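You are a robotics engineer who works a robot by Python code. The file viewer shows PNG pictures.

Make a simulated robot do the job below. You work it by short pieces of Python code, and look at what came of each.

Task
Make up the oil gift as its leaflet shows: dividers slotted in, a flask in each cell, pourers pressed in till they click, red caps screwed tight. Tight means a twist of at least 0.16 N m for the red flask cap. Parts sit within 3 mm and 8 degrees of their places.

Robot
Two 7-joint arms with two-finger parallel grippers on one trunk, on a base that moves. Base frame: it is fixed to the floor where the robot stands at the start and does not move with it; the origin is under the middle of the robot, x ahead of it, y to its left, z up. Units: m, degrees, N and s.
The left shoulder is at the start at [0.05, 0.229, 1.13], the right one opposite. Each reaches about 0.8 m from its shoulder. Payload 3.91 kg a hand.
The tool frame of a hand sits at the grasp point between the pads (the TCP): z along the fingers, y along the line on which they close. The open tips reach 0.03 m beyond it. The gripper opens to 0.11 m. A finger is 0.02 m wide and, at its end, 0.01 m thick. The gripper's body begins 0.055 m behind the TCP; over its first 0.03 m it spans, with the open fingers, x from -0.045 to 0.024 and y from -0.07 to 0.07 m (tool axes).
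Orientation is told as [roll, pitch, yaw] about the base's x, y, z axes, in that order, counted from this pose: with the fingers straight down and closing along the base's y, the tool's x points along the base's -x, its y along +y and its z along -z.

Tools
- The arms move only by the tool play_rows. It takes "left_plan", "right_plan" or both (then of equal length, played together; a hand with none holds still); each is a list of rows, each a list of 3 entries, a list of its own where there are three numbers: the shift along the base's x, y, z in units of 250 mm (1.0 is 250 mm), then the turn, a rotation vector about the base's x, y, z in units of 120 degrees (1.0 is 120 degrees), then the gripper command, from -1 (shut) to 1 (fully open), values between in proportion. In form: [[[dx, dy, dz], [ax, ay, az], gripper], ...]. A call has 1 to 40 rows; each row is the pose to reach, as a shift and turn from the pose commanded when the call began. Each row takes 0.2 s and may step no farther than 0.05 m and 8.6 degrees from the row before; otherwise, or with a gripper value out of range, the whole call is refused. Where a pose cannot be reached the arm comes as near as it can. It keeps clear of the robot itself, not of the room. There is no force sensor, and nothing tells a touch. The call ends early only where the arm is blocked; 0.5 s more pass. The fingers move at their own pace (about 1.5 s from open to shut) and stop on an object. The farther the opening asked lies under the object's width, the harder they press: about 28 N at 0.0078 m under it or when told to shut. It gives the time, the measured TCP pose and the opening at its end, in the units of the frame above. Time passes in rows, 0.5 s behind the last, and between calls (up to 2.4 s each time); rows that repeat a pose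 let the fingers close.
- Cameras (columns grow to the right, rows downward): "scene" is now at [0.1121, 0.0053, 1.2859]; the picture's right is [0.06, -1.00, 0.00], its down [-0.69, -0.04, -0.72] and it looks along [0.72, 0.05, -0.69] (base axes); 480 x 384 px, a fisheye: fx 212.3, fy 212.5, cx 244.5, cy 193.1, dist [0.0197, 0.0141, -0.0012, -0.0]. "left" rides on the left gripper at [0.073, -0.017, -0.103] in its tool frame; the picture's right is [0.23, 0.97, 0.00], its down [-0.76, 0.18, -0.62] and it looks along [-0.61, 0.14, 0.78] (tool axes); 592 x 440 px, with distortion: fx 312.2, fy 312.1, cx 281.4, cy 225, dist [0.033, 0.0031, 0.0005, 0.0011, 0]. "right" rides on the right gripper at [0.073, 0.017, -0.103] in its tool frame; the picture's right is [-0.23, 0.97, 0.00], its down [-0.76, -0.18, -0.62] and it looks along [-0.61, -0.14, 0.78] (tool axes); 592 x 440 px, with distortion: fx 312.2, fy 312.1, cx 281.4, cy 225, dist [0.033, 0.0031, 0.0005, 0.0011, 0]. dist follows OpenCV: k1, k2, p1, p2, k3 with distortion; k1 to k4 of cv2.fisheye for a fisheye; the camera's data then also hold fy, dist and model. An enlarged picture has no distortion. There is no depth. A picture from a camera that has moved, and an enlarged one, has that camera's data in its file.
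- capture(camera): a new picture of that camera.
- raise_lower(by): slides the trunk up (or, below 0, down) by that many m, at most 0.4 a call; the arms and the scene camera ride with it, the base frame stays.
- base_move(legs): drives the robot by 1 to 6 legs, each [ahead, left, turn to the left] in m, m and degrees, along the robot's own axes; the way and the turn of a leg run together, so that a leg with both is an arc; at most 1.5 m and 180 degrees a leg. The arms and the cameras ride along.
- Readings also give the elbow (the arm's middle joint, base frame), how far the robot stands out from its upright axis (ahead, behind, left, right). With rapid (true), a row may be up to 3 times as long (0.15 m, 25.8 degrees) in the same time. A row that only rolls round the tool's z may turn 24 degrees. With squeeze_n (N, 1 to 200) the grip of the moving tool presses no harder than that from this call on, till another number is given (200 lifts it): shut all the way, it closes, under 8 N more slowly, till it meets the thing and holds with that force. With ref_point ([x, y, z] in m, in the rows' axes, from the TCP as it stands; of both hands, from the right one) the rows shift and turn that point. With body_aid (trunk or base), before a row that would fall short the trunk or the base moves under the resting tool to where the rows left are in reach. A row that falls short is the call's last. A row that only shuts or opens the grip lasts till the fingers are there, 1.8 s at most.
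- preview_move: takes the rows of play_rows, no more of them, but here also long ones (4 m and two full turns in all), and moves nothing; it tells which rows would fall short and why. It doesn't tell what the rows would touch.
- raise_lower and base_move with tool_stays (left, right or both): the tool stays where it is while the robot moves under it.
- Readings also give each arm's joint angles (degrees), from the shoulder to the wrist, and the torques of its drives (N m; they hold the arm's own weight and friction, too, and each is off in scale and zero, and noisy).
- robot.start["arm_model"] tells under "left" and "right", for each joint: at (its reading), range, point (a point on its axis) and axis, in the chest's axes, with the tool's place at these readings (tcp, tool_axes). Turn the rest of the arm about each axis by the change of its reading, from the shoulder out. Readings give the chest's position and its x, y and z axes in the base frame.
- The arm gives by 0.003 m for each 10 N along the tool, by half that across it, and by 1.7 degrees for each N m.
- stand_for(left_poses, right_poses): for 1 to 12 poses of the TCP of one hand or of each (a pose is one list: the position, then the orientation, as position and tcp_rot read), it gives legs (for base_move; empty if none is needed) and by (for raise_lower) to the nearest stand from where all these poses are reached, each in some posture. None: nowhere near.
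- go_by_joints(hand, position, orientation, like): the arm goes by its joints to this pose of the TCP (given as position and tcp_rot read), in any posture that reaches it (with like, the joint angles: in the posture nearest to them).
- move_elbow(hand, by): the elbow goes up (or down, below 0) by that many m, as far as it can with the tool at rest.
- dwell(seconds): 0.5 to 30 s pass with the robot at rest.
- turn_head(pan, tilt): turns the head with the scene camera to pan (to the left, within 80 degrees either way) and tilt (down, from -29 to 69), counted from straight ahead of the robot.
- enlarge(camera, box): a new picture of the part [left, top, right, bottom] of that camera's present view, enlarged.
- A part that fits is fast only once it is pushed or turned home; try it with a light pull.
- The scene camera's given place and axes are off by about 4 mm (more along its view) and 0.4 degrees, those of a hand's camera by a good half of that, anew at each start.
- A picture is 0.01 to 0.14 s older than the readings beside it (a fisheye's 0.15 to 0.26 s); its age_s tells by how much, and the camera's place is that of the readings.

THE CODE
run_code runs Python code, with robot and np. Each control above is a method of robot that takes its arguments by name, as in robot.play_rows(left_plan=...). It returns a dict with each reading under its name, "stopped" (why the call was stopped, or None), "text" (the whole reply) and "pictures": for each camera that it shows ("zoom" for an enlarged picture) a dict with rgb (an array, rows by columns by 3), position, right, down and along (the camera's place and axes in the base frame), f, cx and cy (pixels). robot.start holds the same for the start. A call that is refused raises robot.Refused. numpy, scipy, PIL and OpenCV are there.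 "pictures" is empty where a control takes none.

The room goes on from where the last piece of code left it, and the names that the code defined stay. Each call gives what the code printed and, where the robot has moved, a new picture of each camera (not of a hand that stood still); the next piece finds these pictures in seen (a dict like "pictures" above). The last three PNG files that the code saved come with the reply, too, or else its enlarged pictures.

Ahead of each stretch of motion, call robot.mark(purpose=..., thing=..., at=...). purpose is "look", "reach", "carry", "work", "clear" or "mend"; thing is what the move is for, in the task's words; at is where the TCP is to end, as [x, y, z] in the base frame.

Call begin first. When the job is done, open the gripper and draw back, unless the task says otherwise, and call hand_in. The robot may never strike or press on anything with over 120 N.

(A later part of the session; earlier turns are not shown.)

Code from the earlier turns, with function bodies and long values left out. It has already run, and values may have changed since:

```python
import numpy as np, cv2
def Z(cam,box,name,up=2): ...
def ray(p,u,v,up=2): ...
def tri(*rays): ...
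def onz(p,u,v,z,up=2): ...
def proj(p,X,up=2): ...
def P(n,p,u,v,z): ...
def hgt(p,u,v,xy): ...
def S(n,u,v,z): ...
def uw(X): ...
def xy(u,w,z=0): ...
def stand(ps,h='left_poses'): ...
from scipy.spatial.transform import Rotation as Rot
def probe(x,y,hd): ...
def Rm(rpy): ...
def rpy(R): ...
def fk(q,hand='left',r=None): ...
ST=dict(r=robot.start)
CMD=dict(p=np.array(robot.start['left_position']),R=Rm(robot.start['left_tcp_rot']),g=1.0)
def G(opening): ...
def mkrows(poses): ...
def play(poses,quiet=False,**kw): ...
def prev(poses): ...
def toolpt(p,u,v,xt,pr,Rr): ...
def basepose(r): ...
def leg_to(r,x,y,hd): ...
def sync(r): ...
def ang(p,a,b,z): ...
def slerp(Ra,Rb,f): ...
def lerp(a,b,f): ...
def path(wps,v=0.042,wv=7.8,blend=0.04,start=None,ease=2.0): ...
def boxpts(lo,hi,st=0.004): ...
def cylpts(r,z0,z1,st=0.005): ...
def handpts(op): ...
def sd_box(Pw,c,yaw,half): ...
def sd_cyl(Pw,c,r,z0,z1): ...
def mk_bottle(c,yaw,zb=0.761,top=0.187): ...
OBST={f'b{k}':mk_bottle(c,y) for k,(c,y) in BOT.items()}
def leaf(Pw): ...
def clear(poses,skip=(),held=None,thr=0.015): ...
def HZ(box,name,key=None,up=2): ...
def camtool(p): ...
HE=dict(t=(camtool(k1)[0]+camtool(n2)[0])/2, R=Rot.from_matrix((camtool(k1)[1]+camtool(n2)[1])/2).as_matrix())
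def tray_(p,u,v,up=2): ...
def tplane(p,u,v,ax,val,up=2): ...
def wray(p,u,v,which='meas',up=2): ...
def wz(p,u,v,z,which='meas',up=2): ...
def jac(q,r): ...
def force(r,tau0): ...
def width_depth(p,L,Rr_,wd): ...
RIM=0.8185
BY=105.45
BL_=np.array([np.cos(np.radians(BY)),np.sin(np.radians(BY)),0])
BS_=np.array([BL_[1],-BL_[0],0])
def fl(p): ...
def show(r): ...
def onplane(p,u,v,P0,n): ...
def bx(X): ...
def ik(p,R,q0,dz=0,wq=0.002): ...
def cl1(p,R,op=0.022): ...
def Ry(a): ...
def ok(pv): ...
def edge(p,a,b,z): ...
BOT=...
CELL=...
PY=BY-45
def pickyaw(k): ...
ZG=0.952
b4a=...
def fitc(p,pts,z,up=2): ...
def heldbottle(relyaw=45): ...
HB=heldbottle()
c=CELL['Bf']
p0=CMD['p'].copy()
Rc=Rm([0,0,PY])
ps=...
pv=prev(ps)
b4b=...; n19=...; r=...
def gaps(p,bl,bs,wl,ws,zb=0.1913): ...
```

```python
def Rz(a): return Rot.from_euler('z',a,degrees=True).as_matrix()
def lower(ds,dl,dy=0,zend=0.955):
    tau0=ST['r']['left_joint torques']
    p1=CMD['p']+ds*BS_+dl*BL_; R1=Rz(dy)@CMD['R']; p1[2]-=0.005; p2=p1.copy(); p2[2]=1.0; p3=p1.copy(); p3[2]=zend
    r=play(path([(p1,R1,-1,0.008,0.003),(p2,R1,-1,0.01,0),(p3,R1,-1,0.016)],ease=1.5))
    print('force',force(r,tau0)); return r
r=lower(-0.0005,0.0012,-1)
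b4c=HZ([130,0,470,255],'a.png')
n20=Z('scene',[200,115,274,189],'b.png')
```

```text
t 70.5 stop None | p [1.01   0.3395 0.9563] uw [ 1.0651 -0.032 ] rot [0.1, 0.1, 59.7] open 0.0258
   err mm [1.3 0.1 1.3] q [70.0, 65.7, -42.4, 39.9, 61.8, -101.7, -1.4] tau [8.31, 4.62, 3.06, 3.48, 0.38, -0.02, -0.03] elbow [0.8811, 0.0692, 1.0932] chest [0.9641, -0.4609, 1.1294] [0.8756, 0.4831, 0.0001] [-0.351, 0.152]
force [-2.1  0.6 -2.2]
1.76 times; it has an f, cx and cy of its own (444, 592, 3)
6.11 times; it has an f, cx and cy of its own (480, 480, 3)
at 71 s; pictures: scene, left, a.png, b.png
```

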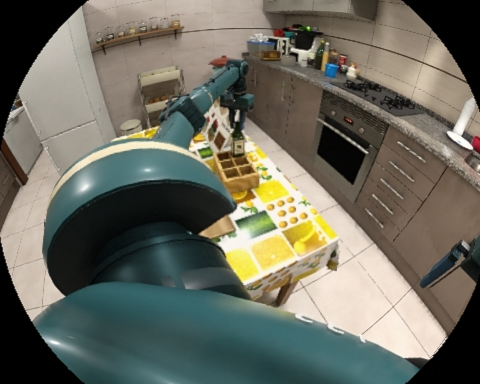

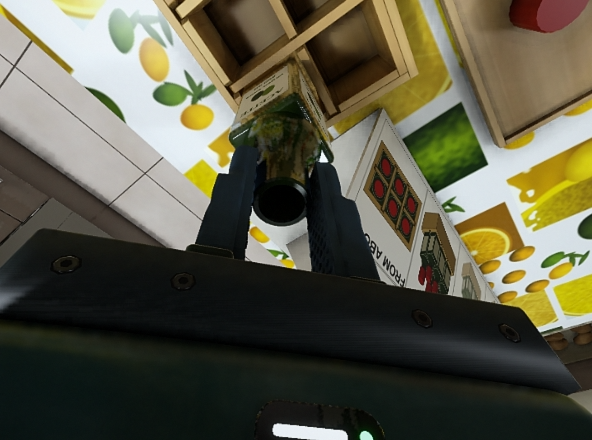

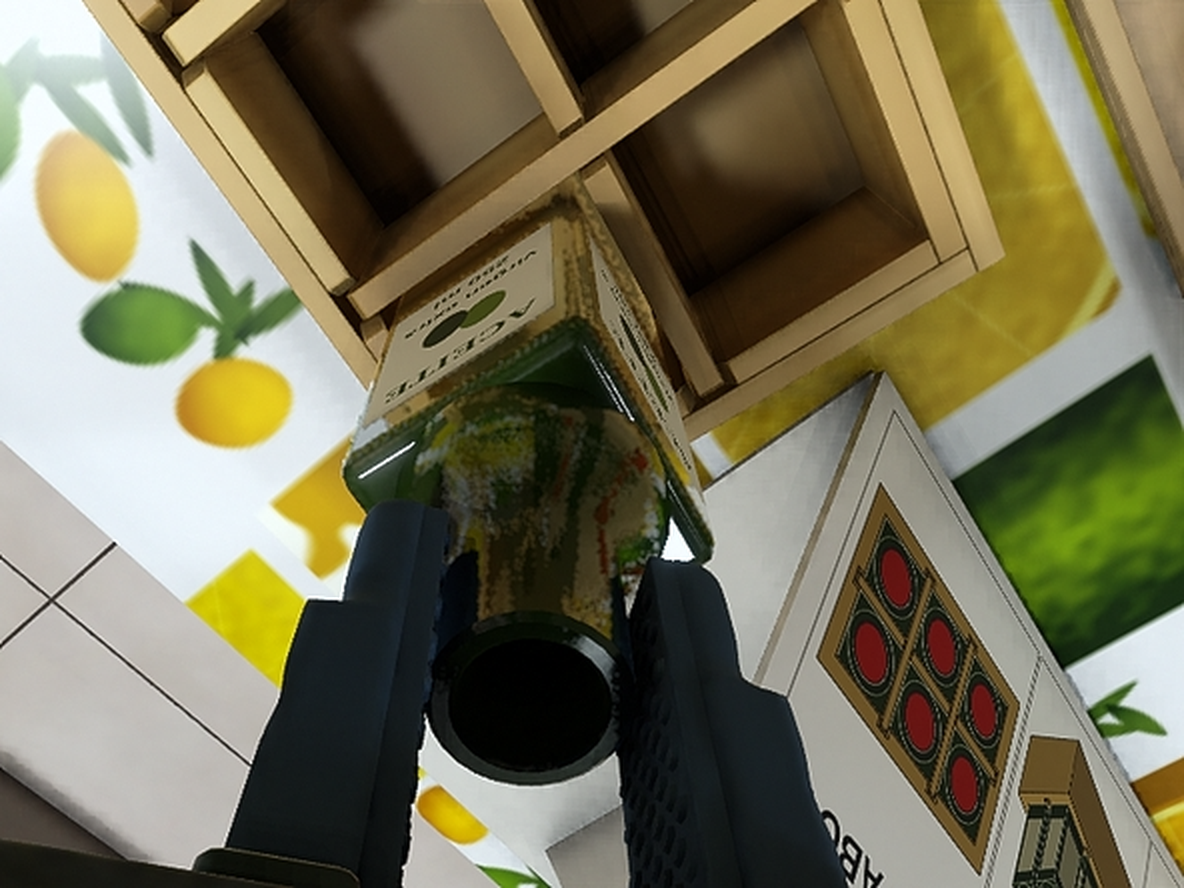

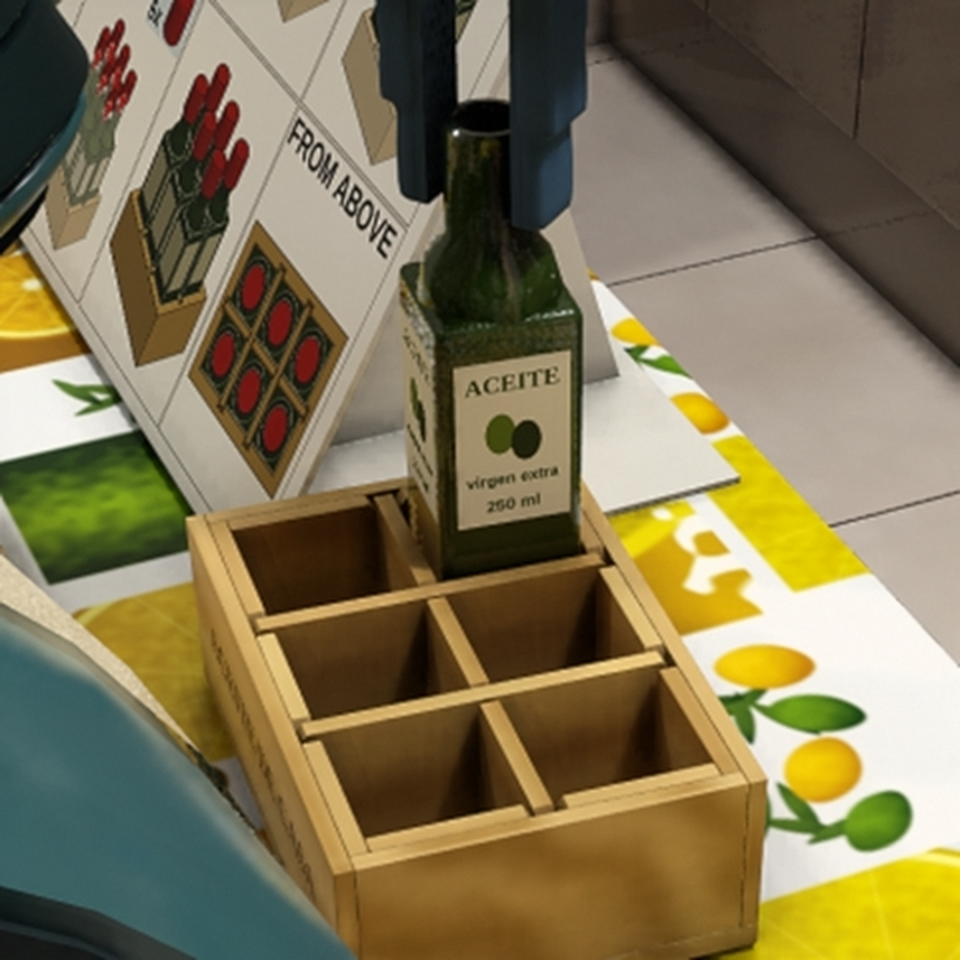

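```python
PLACED={}
def next_bottle(cell,k,via=None):
    p0=CMD['p'].copy(); R_=CMD['R']
    OBST['in'+cell]=mk_bottle(CELL[cell],BY,0.7648); PLACED[cell]=(np.array(ST['r']['left_position']),p0.copy())
    s1=(p0,R_,G(0.044))
    rel=[s1]+path([(np.array([p0[0],p0[1],0.995]),R_,G(0.046))],start=s1,ease=1.5)
    c=BOT[k][0];Rk=Rm([0,0,pickyaw(k)])
    ps=path([(np.array([p0[0],p0[1],1.015])-0.03*BS_,R_,G(0.046),None,0.02)]+(via or [])+[(np.array([c[0],c[1],1.015]),Rk,G(0.046),None,0.025),(np.array([c[0],c[1],ZG]),Rk,G(0.044),0.03)],start=rel[-1])
    clear(rel+ps,skip=('box',),thr=0.02);pv=prev(rel+ps)
    if ok(pv):
        robot.mark(purpose='clear',thing='flask',at=fl(rel[-1][0])); r=play(rel,quiet=True)
        if r['stopped']: return r
        robot.mark(purpose='reach',thing='flask',at=fl(ps[-1][0])); r=play(ps)
        return r
r=next_bottle('Bf',3)
b3a=HZ([130,0,470,255],'a.png')
```

```text
rows 14 clearance {('fing', 'b3'): (0.0085, 14), ('fing', 'inBf'): (-0.0037, 1)}
every row is in reach
t 75.3 stop None | p [0.7849 0.1905 0.9513] uw [ 0.8022 -0.0936] rot [-0.2, 0.0, 56.5] open 0.0437
   err mm [ 1.1 -1.2 -0.7] q [60.8, 124.1, -79.1, 94.8, 105.4, -75.4, -2.1] tau [-1.69, 6.29, 4.89, -0.82, -0.02, 0.0, -0.02] elbow [0.647, -0.0655, 1.2088] chest [0.9659, -0.4609, 1.1322] [0.8756, 0.483, 0.0] [-0.351, 0.152]
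1.76 times; it has an f, cx and cy of its own (444, 592, 3)
at 75 s; pictures: scene, left, a.png
```

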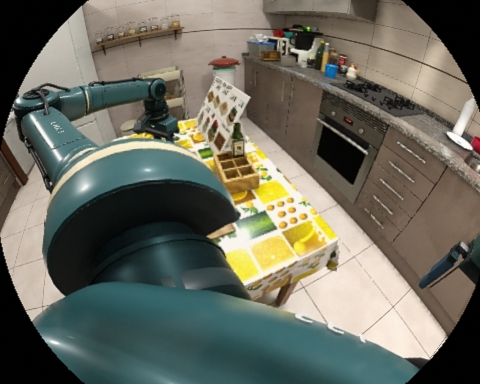

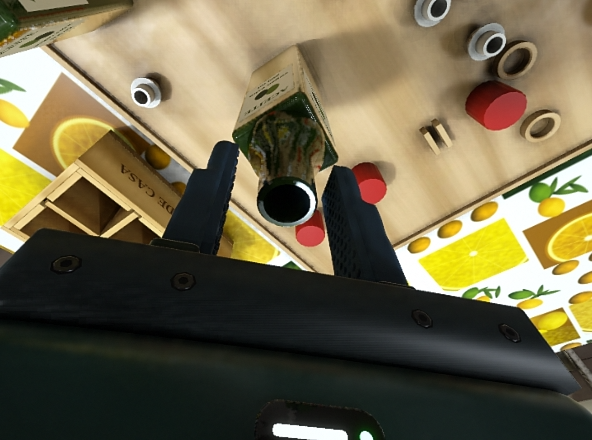

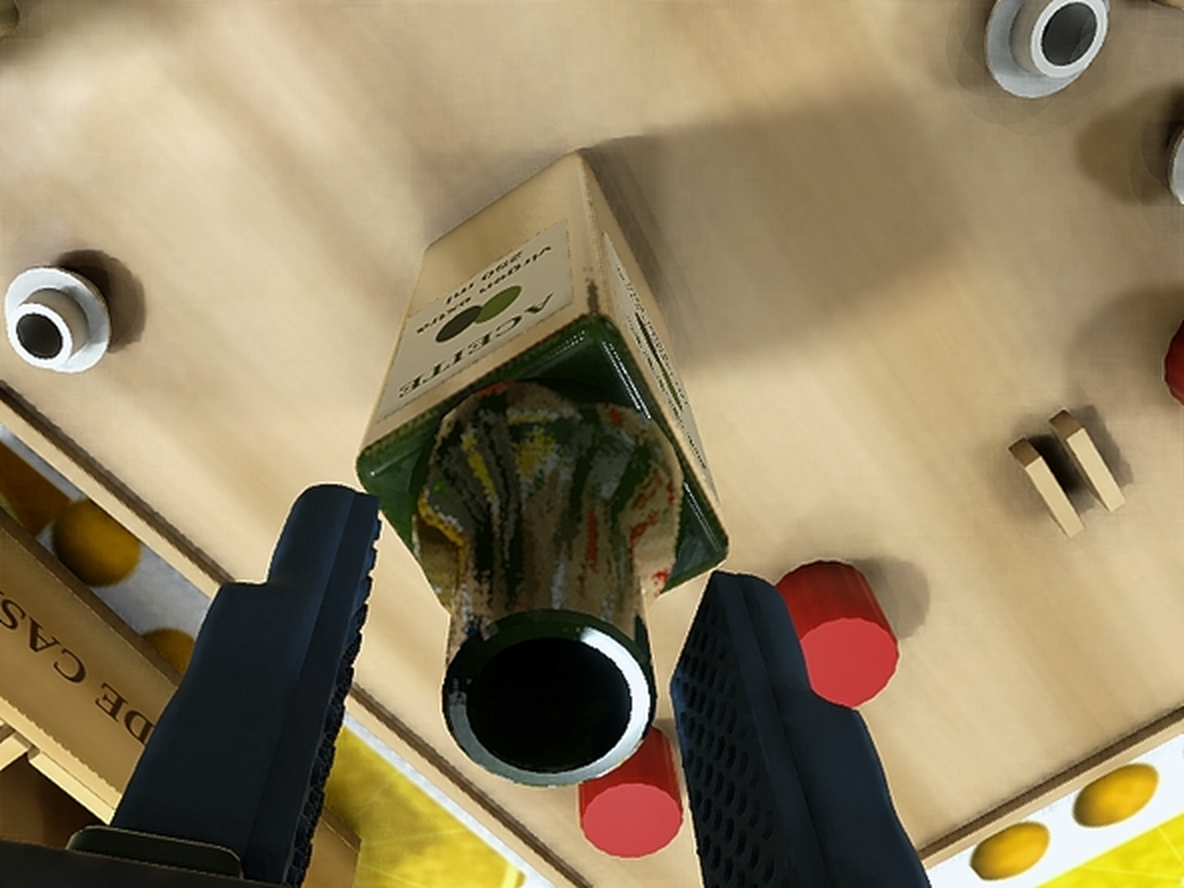

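```python
def neck(p,pts):
    z=p['meas'][0][2]-0.9478
    c,rad,e=fitc(p,pts,z); s=0.0125/rad; c2=HE['t']+(c-HE['t'])*s; print('neck',c,rad,e,'by radius',c2); return c
def carry_bottle(k,cell,dxy,via=None,dyaw=0,corr=(-0.0005,0.001)):
    p0=CMD['p']+CMD['R']@np.array([dxy[0],dxy[1],0]); R_=CMD['R']
    c=CELL[cell]+corr[0]*BS_+corr[1]*BL_; Rc=Rm([0,0,PY+dyaw])
    fn=OBST.pop(f'b{k}')
    st=(p0,R_,-1.0)
    ps=path([(np.array([p0[0],p0[1],1.04]),R_,-1,0.03,0.02)]+(via or [])+[(np.array([c[0],c[1],1.04]),Rc,-1,0.03,0.015),(np.array([c[0],c[1],1.023]),Rc,-1,0.02)],ease=2.5,start=st)
    clear([st]+ps,held=HB,thr=0.025);pv=prev([st]+ps)
    if not ok(pv): OBST[f'b{k}']=fn; return
    robot.mark(purpose='reach',thing='flask',at=fl(p0))
    r=play(([(p0,R_,G(0.036))] if np.linalg.norm(dxy)>0 else [])+[st])
    if r['stopped'] or not 0.022<r['left_opening']<0.028: return r
    robot.mark(purpose='carry',thing='flask',at=fl([c[0],c[1],0.956])); return play(ps)
c=neck(b3a,[(443,700),(656,697),(548,609),(552,785),(472,640),(627,757)])
print([tplane(b3a,*q,2,0.059) for q in ((598,312),(357,465),(729,553))])
r=carry_bottle(3,'Ff',(c[0],c[1]+0.0003),dyaw=-0.5)
b3b=HZ([190,0,410,165],'a.png')
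n21=Z('scene',[205,130,269,194],'b.png')
```

```text
neck [0.0014 0.0014 0.0035] 0.01253 0.00014 by radius [0.0016 0.0014 0.0032]
[array([0.0311, 0.002 , 0.059 ]), array([ 0.0009, -0.0283,  0.059 ]), array([-0.0001,  0.0326,  0.059 ])]
rows 15 clearance {('held', 'box'): (0.0135, 15), ('held', 'inBf'): (0.0104, 14)}
every row is in reach
t 76.0 stop None | p [0.7832 0.1916 0.9514] uw [ 0.801 -0.092] rot [-0.2, 0.0, 56.5] open 0.0259
   err mm [ 1.6  0.1 -0.6] q [60.9, 124.3, -79.1, 94.6, 105.4, -75.5, -2.5] tau [-2.24, 6.51, 5.26, -1.24, 0.02, -0.12, -0.07] elbow [0.6497, -0.0671, 1.212] chest [0.9659, -0.4608, 1.1322] [0.8756, 0.483, -0.0001] [-0.351, 0.152]
t 80.0 stop None | p [0.9566 0.3251 1.0221] uw [ 1.01  -0.027] rot [0.0, 0.1, 59.9] open 0.0258
   err mm [-0.5  0.2 -0.9] q [66.1, 73.0, -29.2, 49.8, 58.3, -112.9, -2.4] tau [7.91, 7.41, 3.97, 4.34, 0.11, -0.13, -0.03] elbow [0.8422, 0.07, 1.1065] chest [0.9659, -0.4604, 1.1318] [0.8756, 0.483, -0.0003] [-0.351, 0.152]
2.71 times; it has an f, cx and cy of its own (444, 592, 3)
7.23 times; it has an f, cx and cy of its own (480, 480, 3)
at 80 s; pictures: scene, left, a.png, b.png
```

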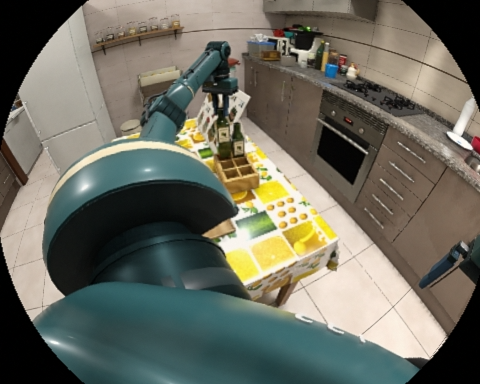

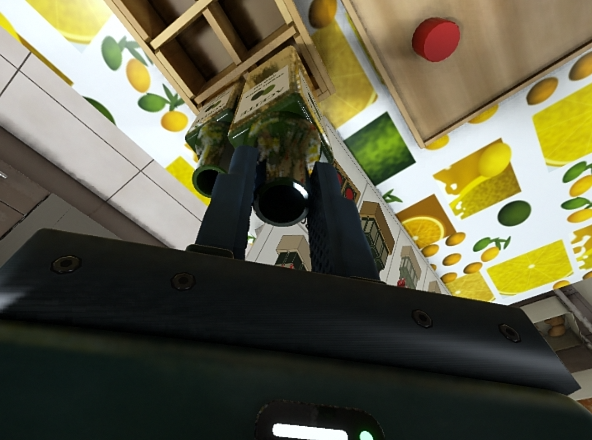

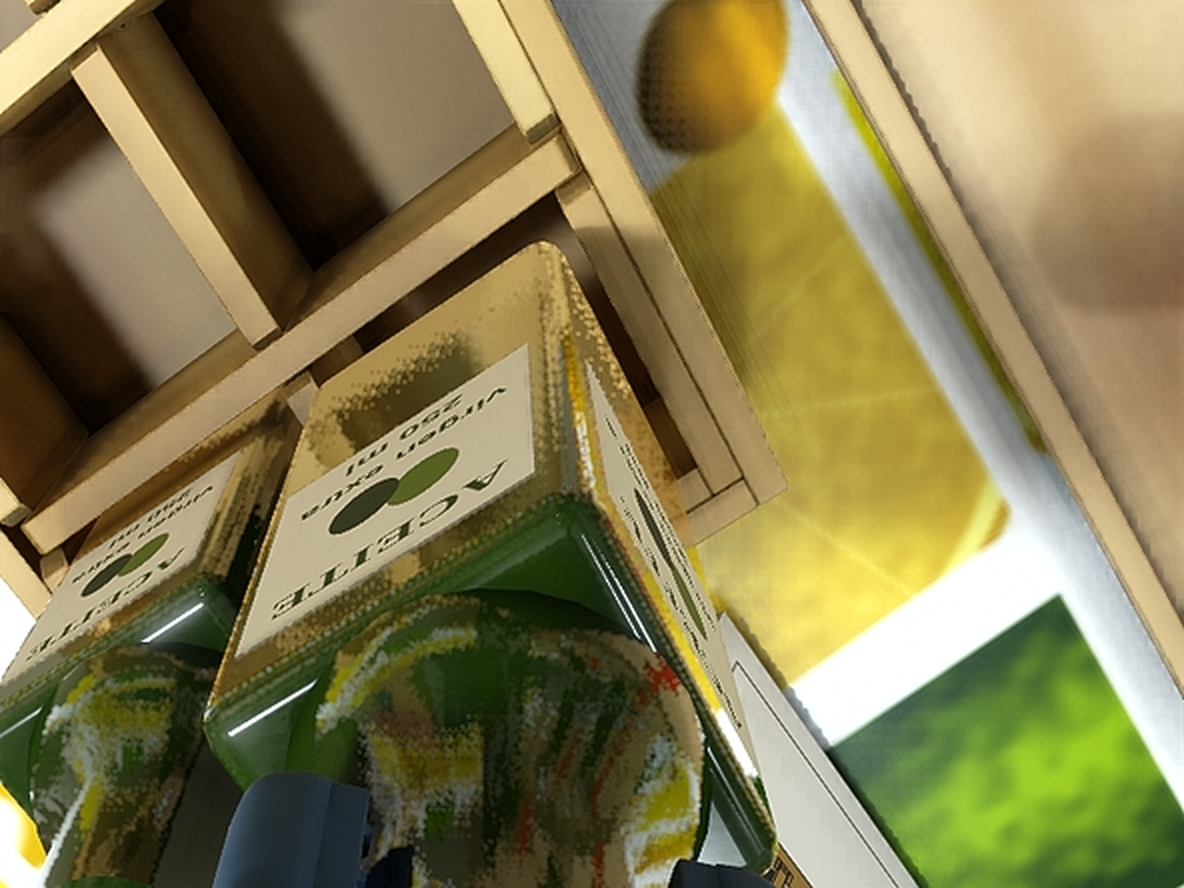

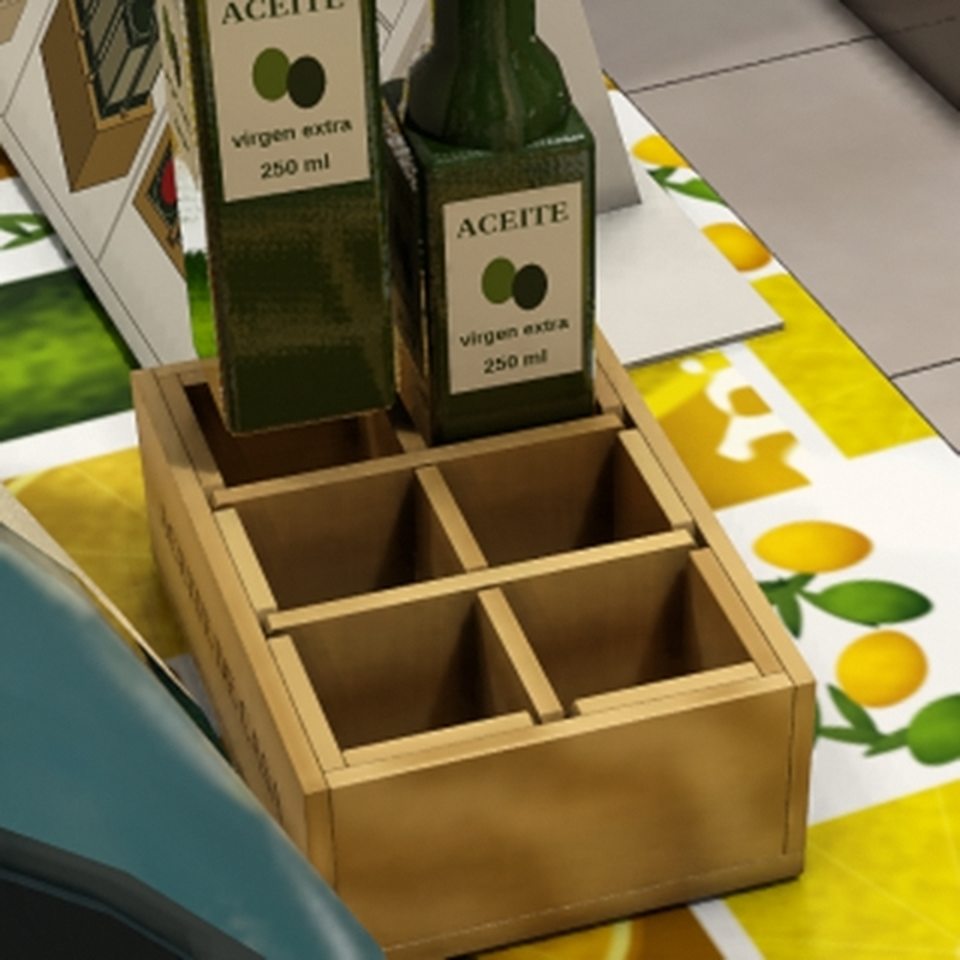

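```python
gs,gl=gaps(b3b,[(328,380),(530,243)],[(563,262),(683,490)],[(300,373),(555,192)],[(556,195),(700,465)],zb=0.1905)
assert abs(gs-0.0028)<0.003 and abs(gl-0.0028)<0.003
r=lower(0.0028-gs,0.0028-gl,0,zend=0.954)
b3c=HZ([130,0,470,255],'b.png')
```

```text
bottle l [0.0342 0.0351] wall l [0.0326 0.033 ] gap 0.0019 | bottle s [-0.0509 -0.0505] wall s [-0.054  -0.0541] gap 0.0033 | yaw err -0.9 -0.7
t 81.8 stop None | p [0.9572 0.3244 0.9551] uw [ 1.0103 -0.0278] rot [0.0, 0.1, 59.9] open 0.0258
   err mm [ 0.9 -1.3  1.1] q [49.7, 75.1, -26.6, 52.6, 67.3, -102.7, 0.7] tau [6.82, 10.81, 4.29, 3.12, 0.15, 0.13, -0.02] elbow [0.8226, 0.0611, 1.0864] chest [0.9659, -0.461, 1.1319] [0.8756, 0.483, 0.0] [-0.351, 0.152]
force [-2.6  1.7  1.3]
1.76 times; it has an f, cx and cy of its own (444, 592, 3)
at 82 s; pictures: scene, left, b.png
```

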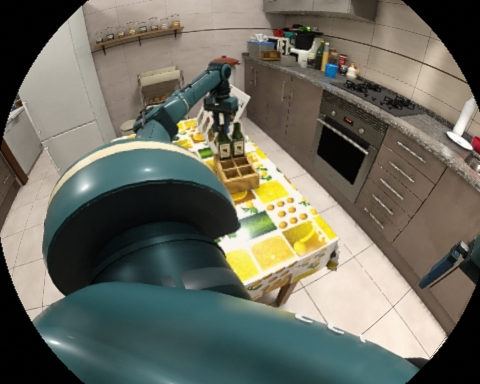

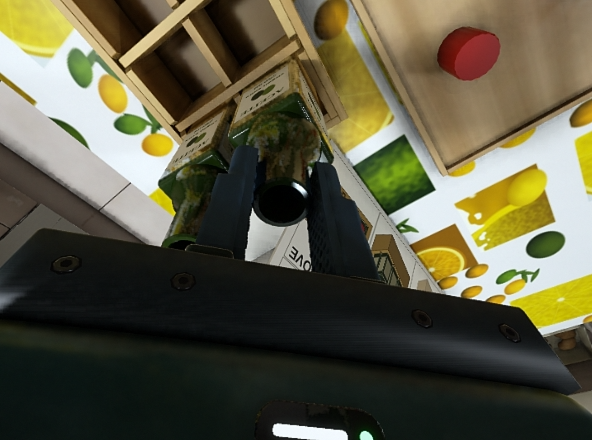

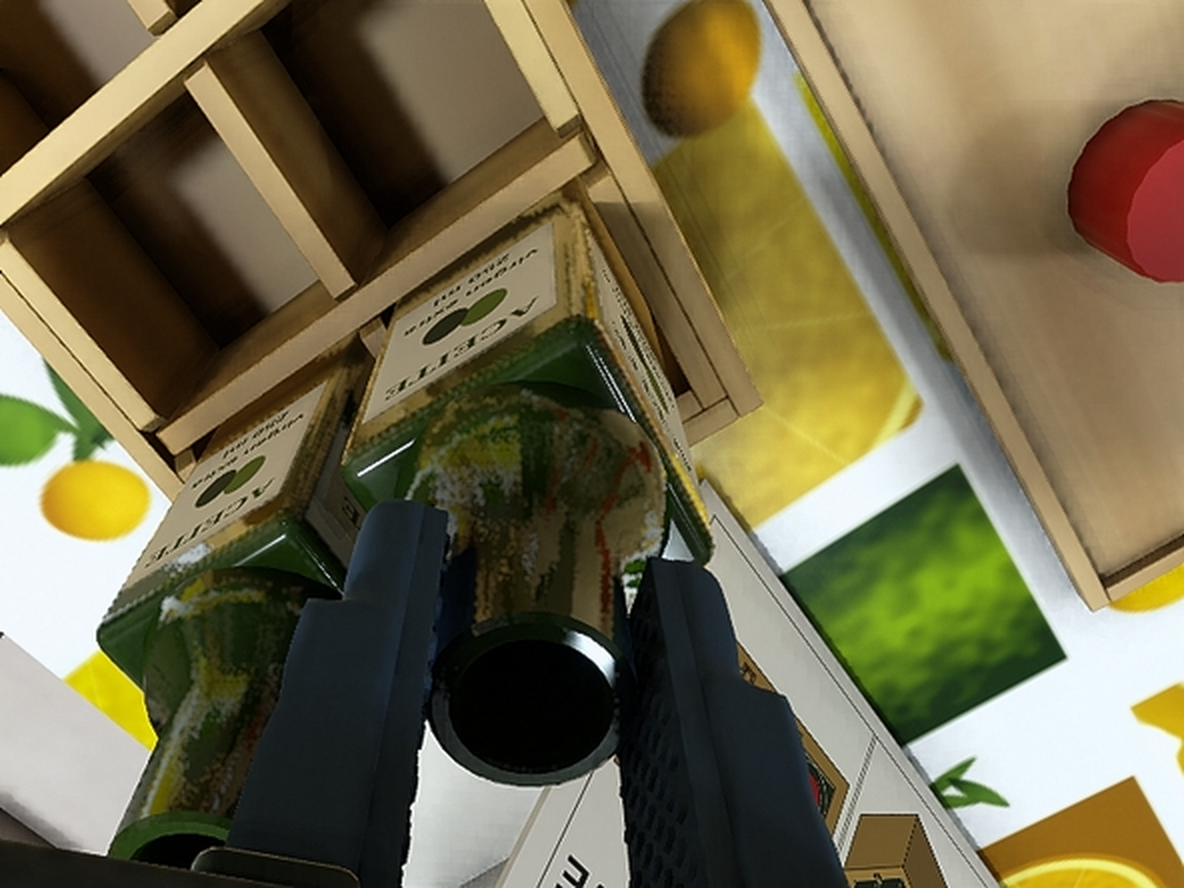

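```python
r=next_bottle('Ff',5)
b5a=HZ([130,0,470,255],'a.png')
```

```text
rows 14 clearance {('fing', 'b5'): (0.0085, 14), ('fing', 'inBf'): (0.0119, 1), ('fing', 'inFf'): (-0.0046, 1)}
every row is in reach
t 86.5 stop None | p [0.898  0.0823 0.953 ] uw [ 0.8708 -0.2344] rot [-0.1, 0.1, 50.6] open 0.0437
   err mm [1.3 2.3 1. ] q [52.9, 126.7, -68.2, 124.7, 102.9, -70.6, 21.7] tau [-0.75, 6.94, 4.42, -1.08, 0.11, -0.07, -0.12] elbow [0.6575, -0.0686, 1.2407] chest [0.9645, -0.4617, 1.1297] [0.8756, 0.4831, 0.0] [-0.351, 0.152]
1.76 times; it has an f, cx and cy of its own (444, 592, 3)
at 87 s; pictures: scene, left, a.png
```

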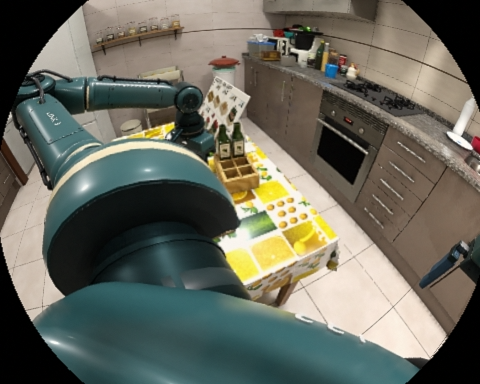

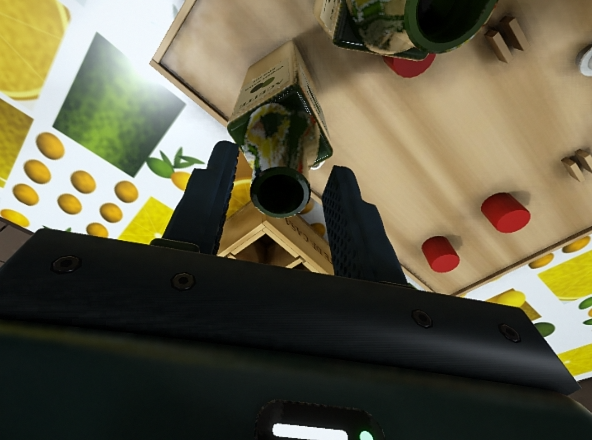

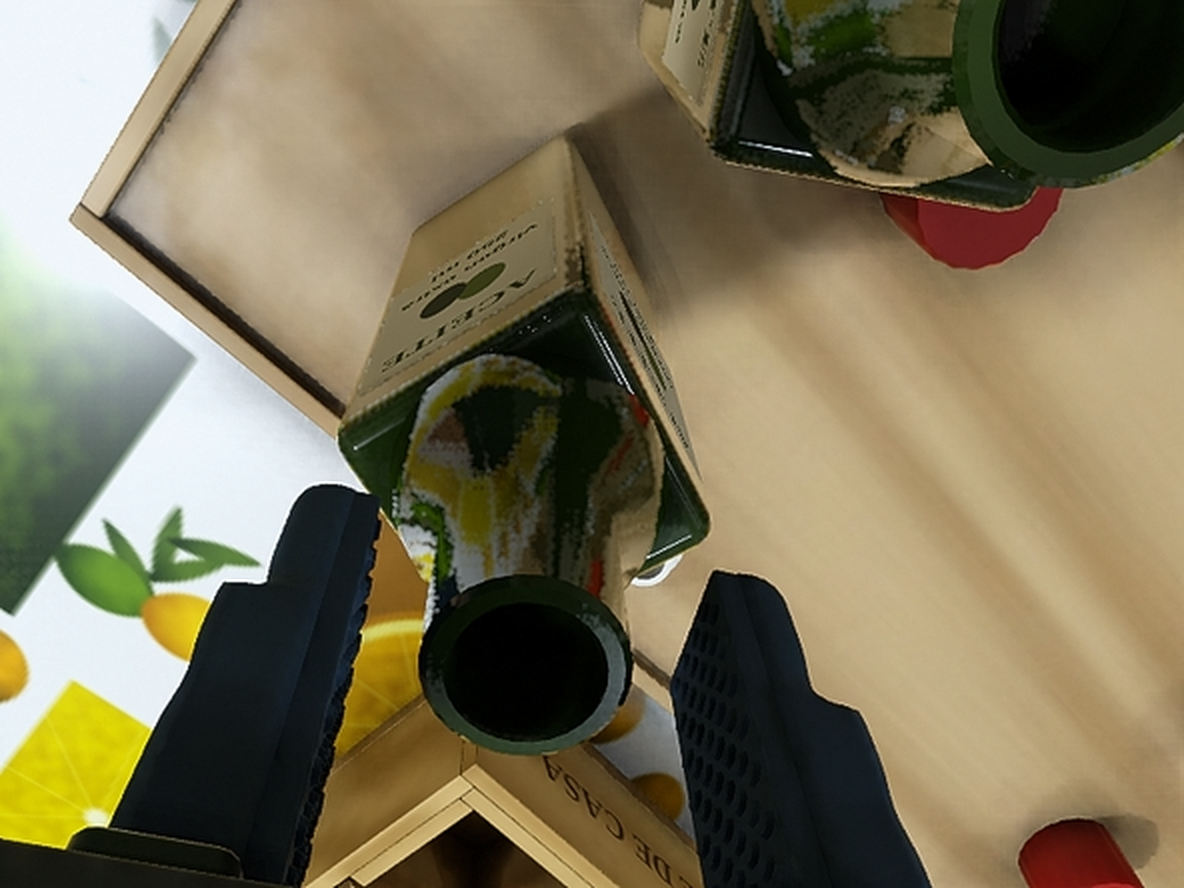

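```python
c=neck(b5a,[(419,665),(633,662),(526,574),(530,755),(450,603),(604,725)])
sh=[tplane(b5a,*q,2,0.0605) for q in ((583,288),(338,436),(711,522))];print(sh,np.degrees(np.arctan2(sh[1][0]-sh[2][0],sh[2][1]-sh[1][1])))
cc=CELL['Bm']
r=carry_bottle(5,'Bm',(c[0],c[1]+0.0003),via=[(np.array([cc[0],cc[1],1.04])-0.025*BL_-0.012*BS_,Rm([0,0,PY]),-1,0.035,0.02)],corr=(-0.001,0.0015))
b5b=HZ([190,0,410,165],'a.png')
```

```text
neck [ 0.0042 -0.0021  0.0052] 0.01249 0.00014 by radius [ 0.0041 -0.0021  0.0053]
[array([ 0.0333, -0.0008,  0.0605]), array([ 0.0042, -0.0318,  0.0605]), array([0.0037, 0.0284, 0.0605])] 0.41574434734655896
rows 15 clearance {('held', 'b6'): (0.0218, 1), ('held', 'box'): (0.0135, 15), ('held', 'inBf'): (0.0086, 15), ('held', 'inFf'): (0.0125, 14)}
every row is in reach
t 87.2 stop None | p [0.895  0.0767 0.9523] uw [ 0.866  -0.2386] rot [-0.1, 0.0, 50.6] open 0.0259
   err mm [-0.5  1.1  0.3] q [53.1, 127.6, -68.8, 125.9, 102.8, -70.0, 21.9] tau [-0.7, 6.84, 4.18, -1.06, 0.24, -0.1, -0.13] elbow [0.6549, -0.0747, 1.239] chest [0.9645, -0.4615, 1.1297] [0.8756, 0.483, -0.0001] [-0.351, 0.152]
t 91.2 stop None | p [1.0238 0.2887 1.0238] uw [ 1.0604 -0.0844] rot [-0.1, 0.2, 60.5] open 0.0259
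   err mm [1.3 0.8 0.8] q [68.2, 72.1, -38.4, 60.9, 68.2, -112.9, 13.0] tau [8.87, 6.2, 5.26, 3.33, 0.14, -0.15, -0.02] elbow [0.8503, 0.071, 1.1033] chest [0.9648, -0.4613, 1.1291] [0.8756, 0.483, -0.0003] [-0.351, 0.152]
2.71 times; it has an f, cx and cy of its own (444, 592, 3)
at 91 s; pictures: scene, left, a.png
```

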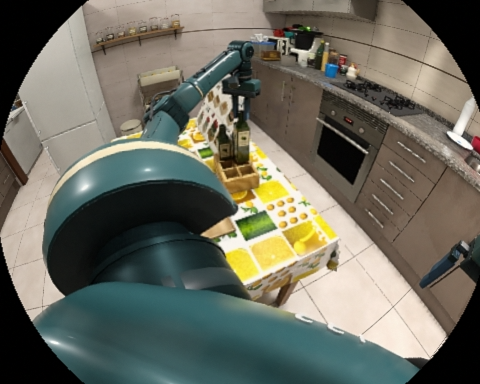

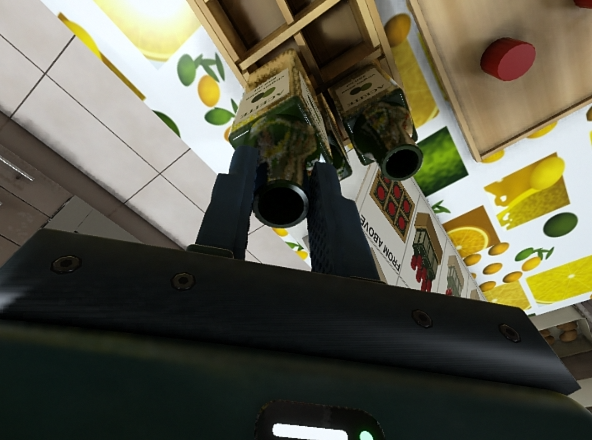

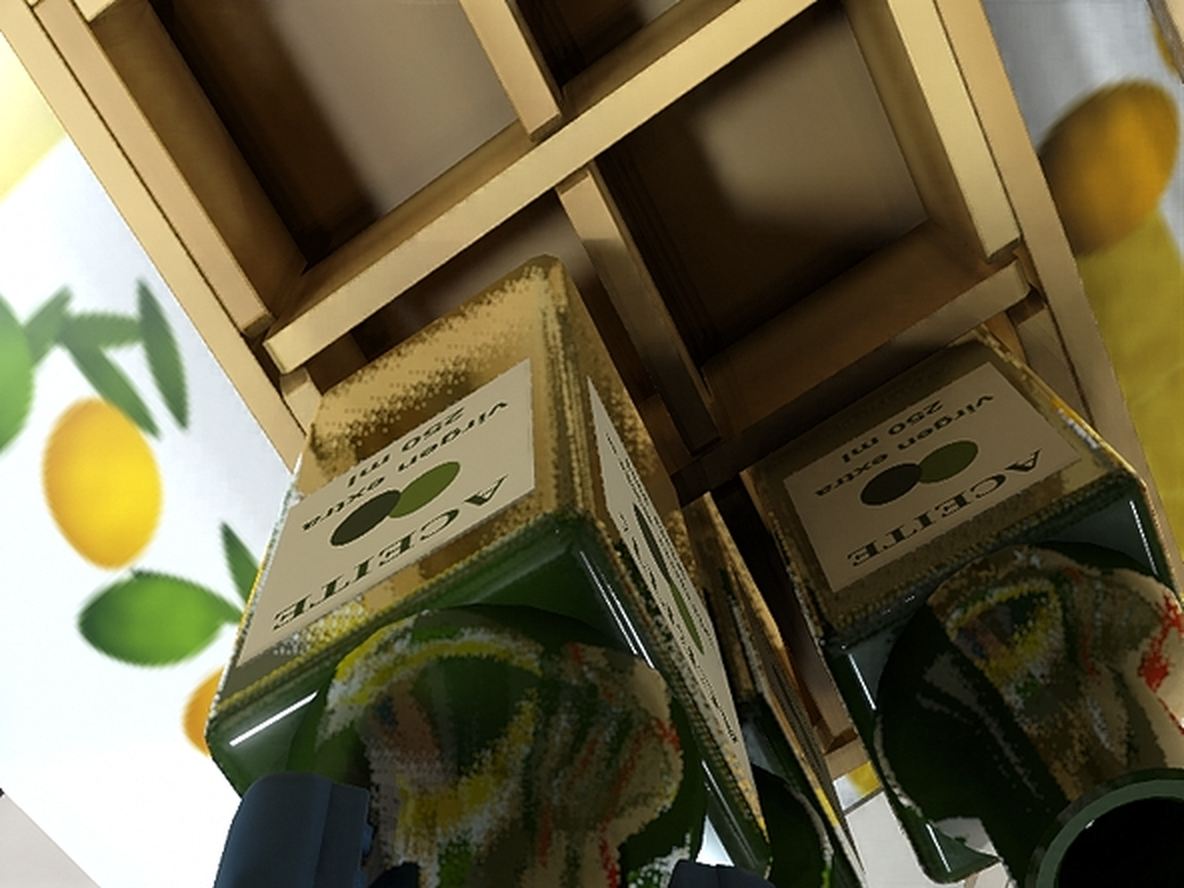

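```python
gs,gl=gaps(b5b,[(330,391),(530,260)],[(566,278),(678,490)],[(282,374),(556,186)],[(556,188),(694,456)],zb=0.1913)
assert abs(gs-0.0028)<0.003 and abs(gl-0.0028)<0.003
r=lower(0.0028-gs,0.0028-gl,0,zend=0.954)
b5c=HZ([130,0,470,255],'b.png')
```

```text
bottle l [-0.0175 -0.0165] wall l [-0.0219 -0.0212] gap 0.0045 | bottle s [0.0052 0.0051] wall s [0.0009 0.001 ] gap 0.0042 | yaw err -0.8 0.3
t 92.9 stop None | p [1.0212 0.2859 0.9569] uw [ 1.057  -0.0861] rot [-0.3, -0.1, 60.4] open 0.0259
   err mm [-0.4  0.   2.9] q [54.5, 75.5, -38.1, 64.8, 75.1, -101.6, 15.6] tau [7.69, 8.87, 5.03, 2.13, 0.11, -0.18, -0.05] elbow [0.8272, 0.0641, 1.0898] chest [0.9635, -0.4614, 1.1299] [0.8756, 0.483, 0.0] [-0.351, 0.152]
force [-2.8  0.8 -0.3]
1.76 times; it has an f, cx and cy of its own (444, 592, 3)
at 93 s; pictures: scene, left, b.png
```

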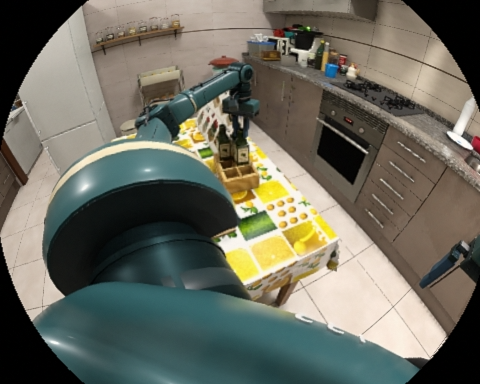

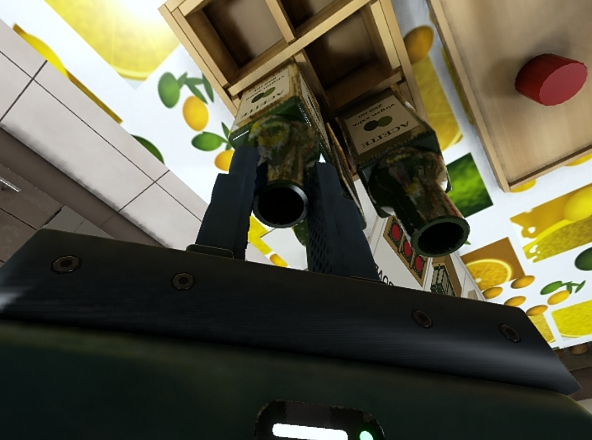

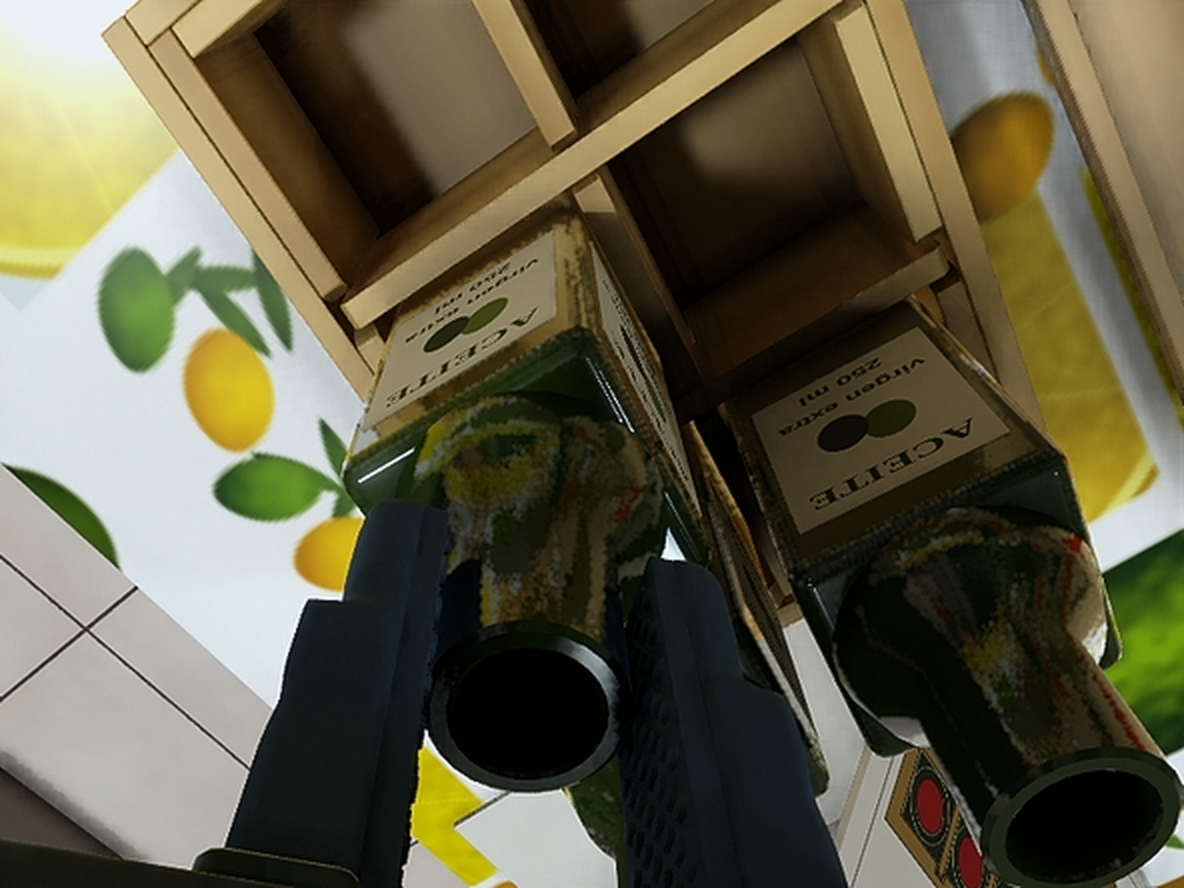

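```python
def wcirc(p,pts,z,which='meas'):
    Q=np.array([wz(p,u,v,z,which)[:2] for u,v in pts])
    A=np.c_[2*Q,np.ones(len(Q))]; s=np.linalg.lstsq(A,(Q**2).sum(1),rcond=None)[0]
    rad=np.sqrt(s[2]+s[0]**2+s[1]**2); return np.array([s[0],s[1],z]),round(float(rad),5)
c,rad=wcirc(b5a,[(998,40),(1012,112),(1075,152),(1150,135),(1183,98),(1003,0)],0.9478); print(c,rad,BOT[6][0])
if abs(rad-0.0098)<0.001: BOT[6]=(np.array([(c[0]+BOT[6][0][0])/2,(c[1]+BOT[6][0][1])/2,0]),BOT[6][1])
r=next_bottle('Bm',6)
b6a=HZ([130,0,470,255],'a.png')
```

```text
[0.8256 0.0426 0.9478] 0.00957 [0.824  0.0433 0.    ]
rows 15 clearance {('fing', 'b6'): (0.0078, 15), ('fing', 'inBf'): (0.013, 1), ('fing', 'inBm'): (-0.0039, 1)}
every row is in reach
t 98.0 stop None | p [0.8253 0.0433 0.9535] uw [ 0.7891 -0.2457] rot [-0.1, -0.3, 100.5] open 0.0438
   err mm [0.5 0.3 1.5] q [63.5, 141.6, -80.8, 131.2, 100.7, -70.6, 61.2] tau [-4.65, 3.73, 4.11, -0.95, 0.0, 0.01, -0.06] elbow [0.6166, -0.1525, 1.2362] chest [0.9637, -0.46, 1.1319] [0.8756, 0.483, 0.0] [-0.351, 0.152]
1.76 times; it has an f, cx and cy of its own (444, 592, 3)
at 98 s; pictures: scene, left, a.png
```

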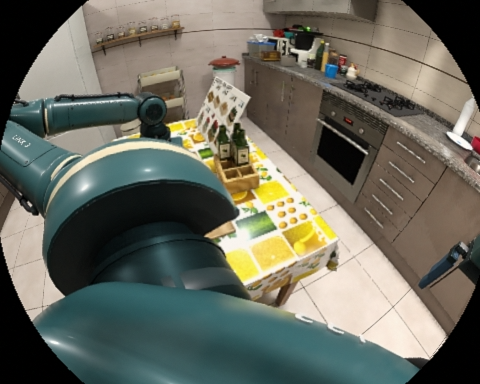

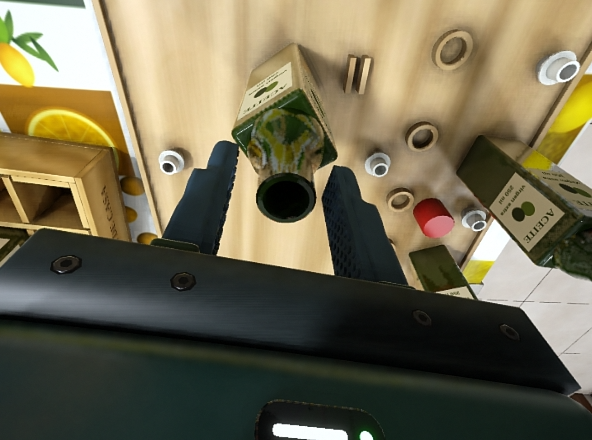

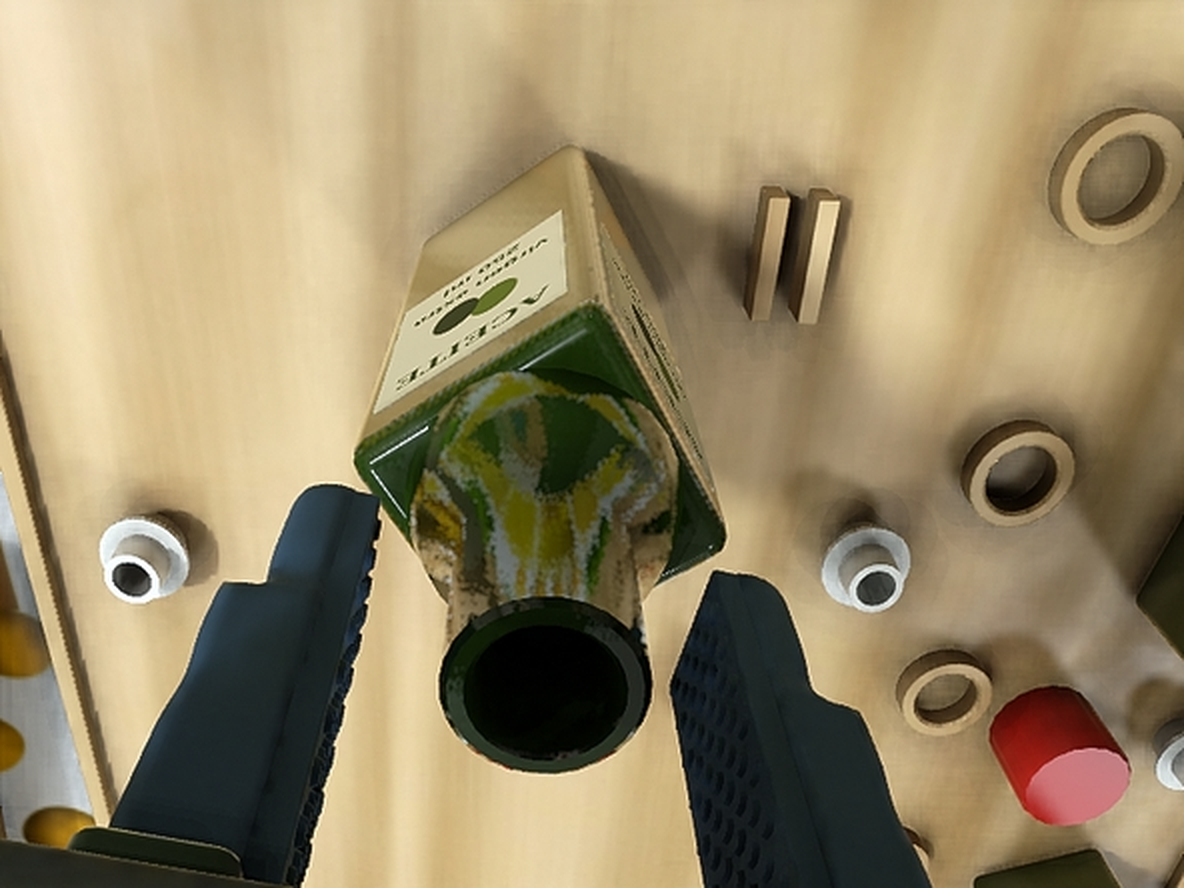

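```python
b6x=HZ([340,20,592,290],'c.png')
c=neck(b6a,[(440,688),(652,684),(546,597),(549,773),(470,627),(623,745)])
sh=[tplane(b6a,*q,2,0.0605) for q in ((597,300),(354,456),(726,540))];print(sh,np.degrees(np.arctan2(sh[1][0]-sh[2][0],sh[2][1]-sh[1][1])))
cc=CELL['Fm']
r=carry_bottle(6,'Fm',(c[0]*0.8,c[1]+0.0003),via=[(np.array([cc[0],cc[1],1.04])-0.025*BL_-0.025*BS_,Rm([0,0,PY]),-1,0.035,0.02)],corr=(-0.0012,0.0008))
b6b=HZ([190,0,410,165],'a.png')
```

```text
1.66 times; it has an f, cx and cy of its own (444, 592, 3)
neck [0.0016 0.001  0.0057] 0.0126 0.00015 by radius [0.0021 0.0009 0.0048]
[array([0.0323, 0.0016, 0.0605]), array([ 0.0016, -0.029 ,  0.0605]), array([0.0013, 0.0318, 0.0605])] 0.2642766257137663
rows 15 clearance {('held', 'box'): (0.0135, 15), ('held', 'inBf'): (0.0146, 14), ('held', 'inFf'): (0.0093, 15), ('held', 'inBm'): (0.0113, 15)}
every row is in reach
t 98.7 stop None | p [0.8243 0.0419 0.9516] uw [ 0.7876 -0.2467] rot [0.0, -0.2, 100.5] open 0.0256
   err mm [ 0.6  0.4 -0.4] q [63.5, 142.0, -80.9, 131.5, 100.8, -70.6, 61.0] tau [-3.68, 4.72, 3.83, -1.14, -0.02, 0.04, -0.11] elbow [0.6173, -0.1555, 1.2377] chest [0.9637, -0.46, 1.1319] [0.8756, 0.483, 0.0] [-0.351, 0.152]
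t 102.6 stop None | p [0.9706 0.2716 1.0223] uw [ 1.0045 -0.082 ] rot [-0.2, -0.1, 60.6] open 0.0256
   err mm [-0.2 -1.3 -0.7] q [54.7, 85.1, -34.8, 71.3, 80.7, -107.9, 15.1] tau [6.39, 9.61, 6.18, 1.99, 0.17, -0.11, -0.03] elbow [0.7834, 0.055, 1.1242] chest [0.9636, -0.4596, 1.1321] [0.8756, 0.483, -0.0002] [-0.351, 0.152]
2.71 times; it has an f, cx and cy of its own (444, 592, 3)
at 103 s; pictures: scene, left, c.png, a.png
```

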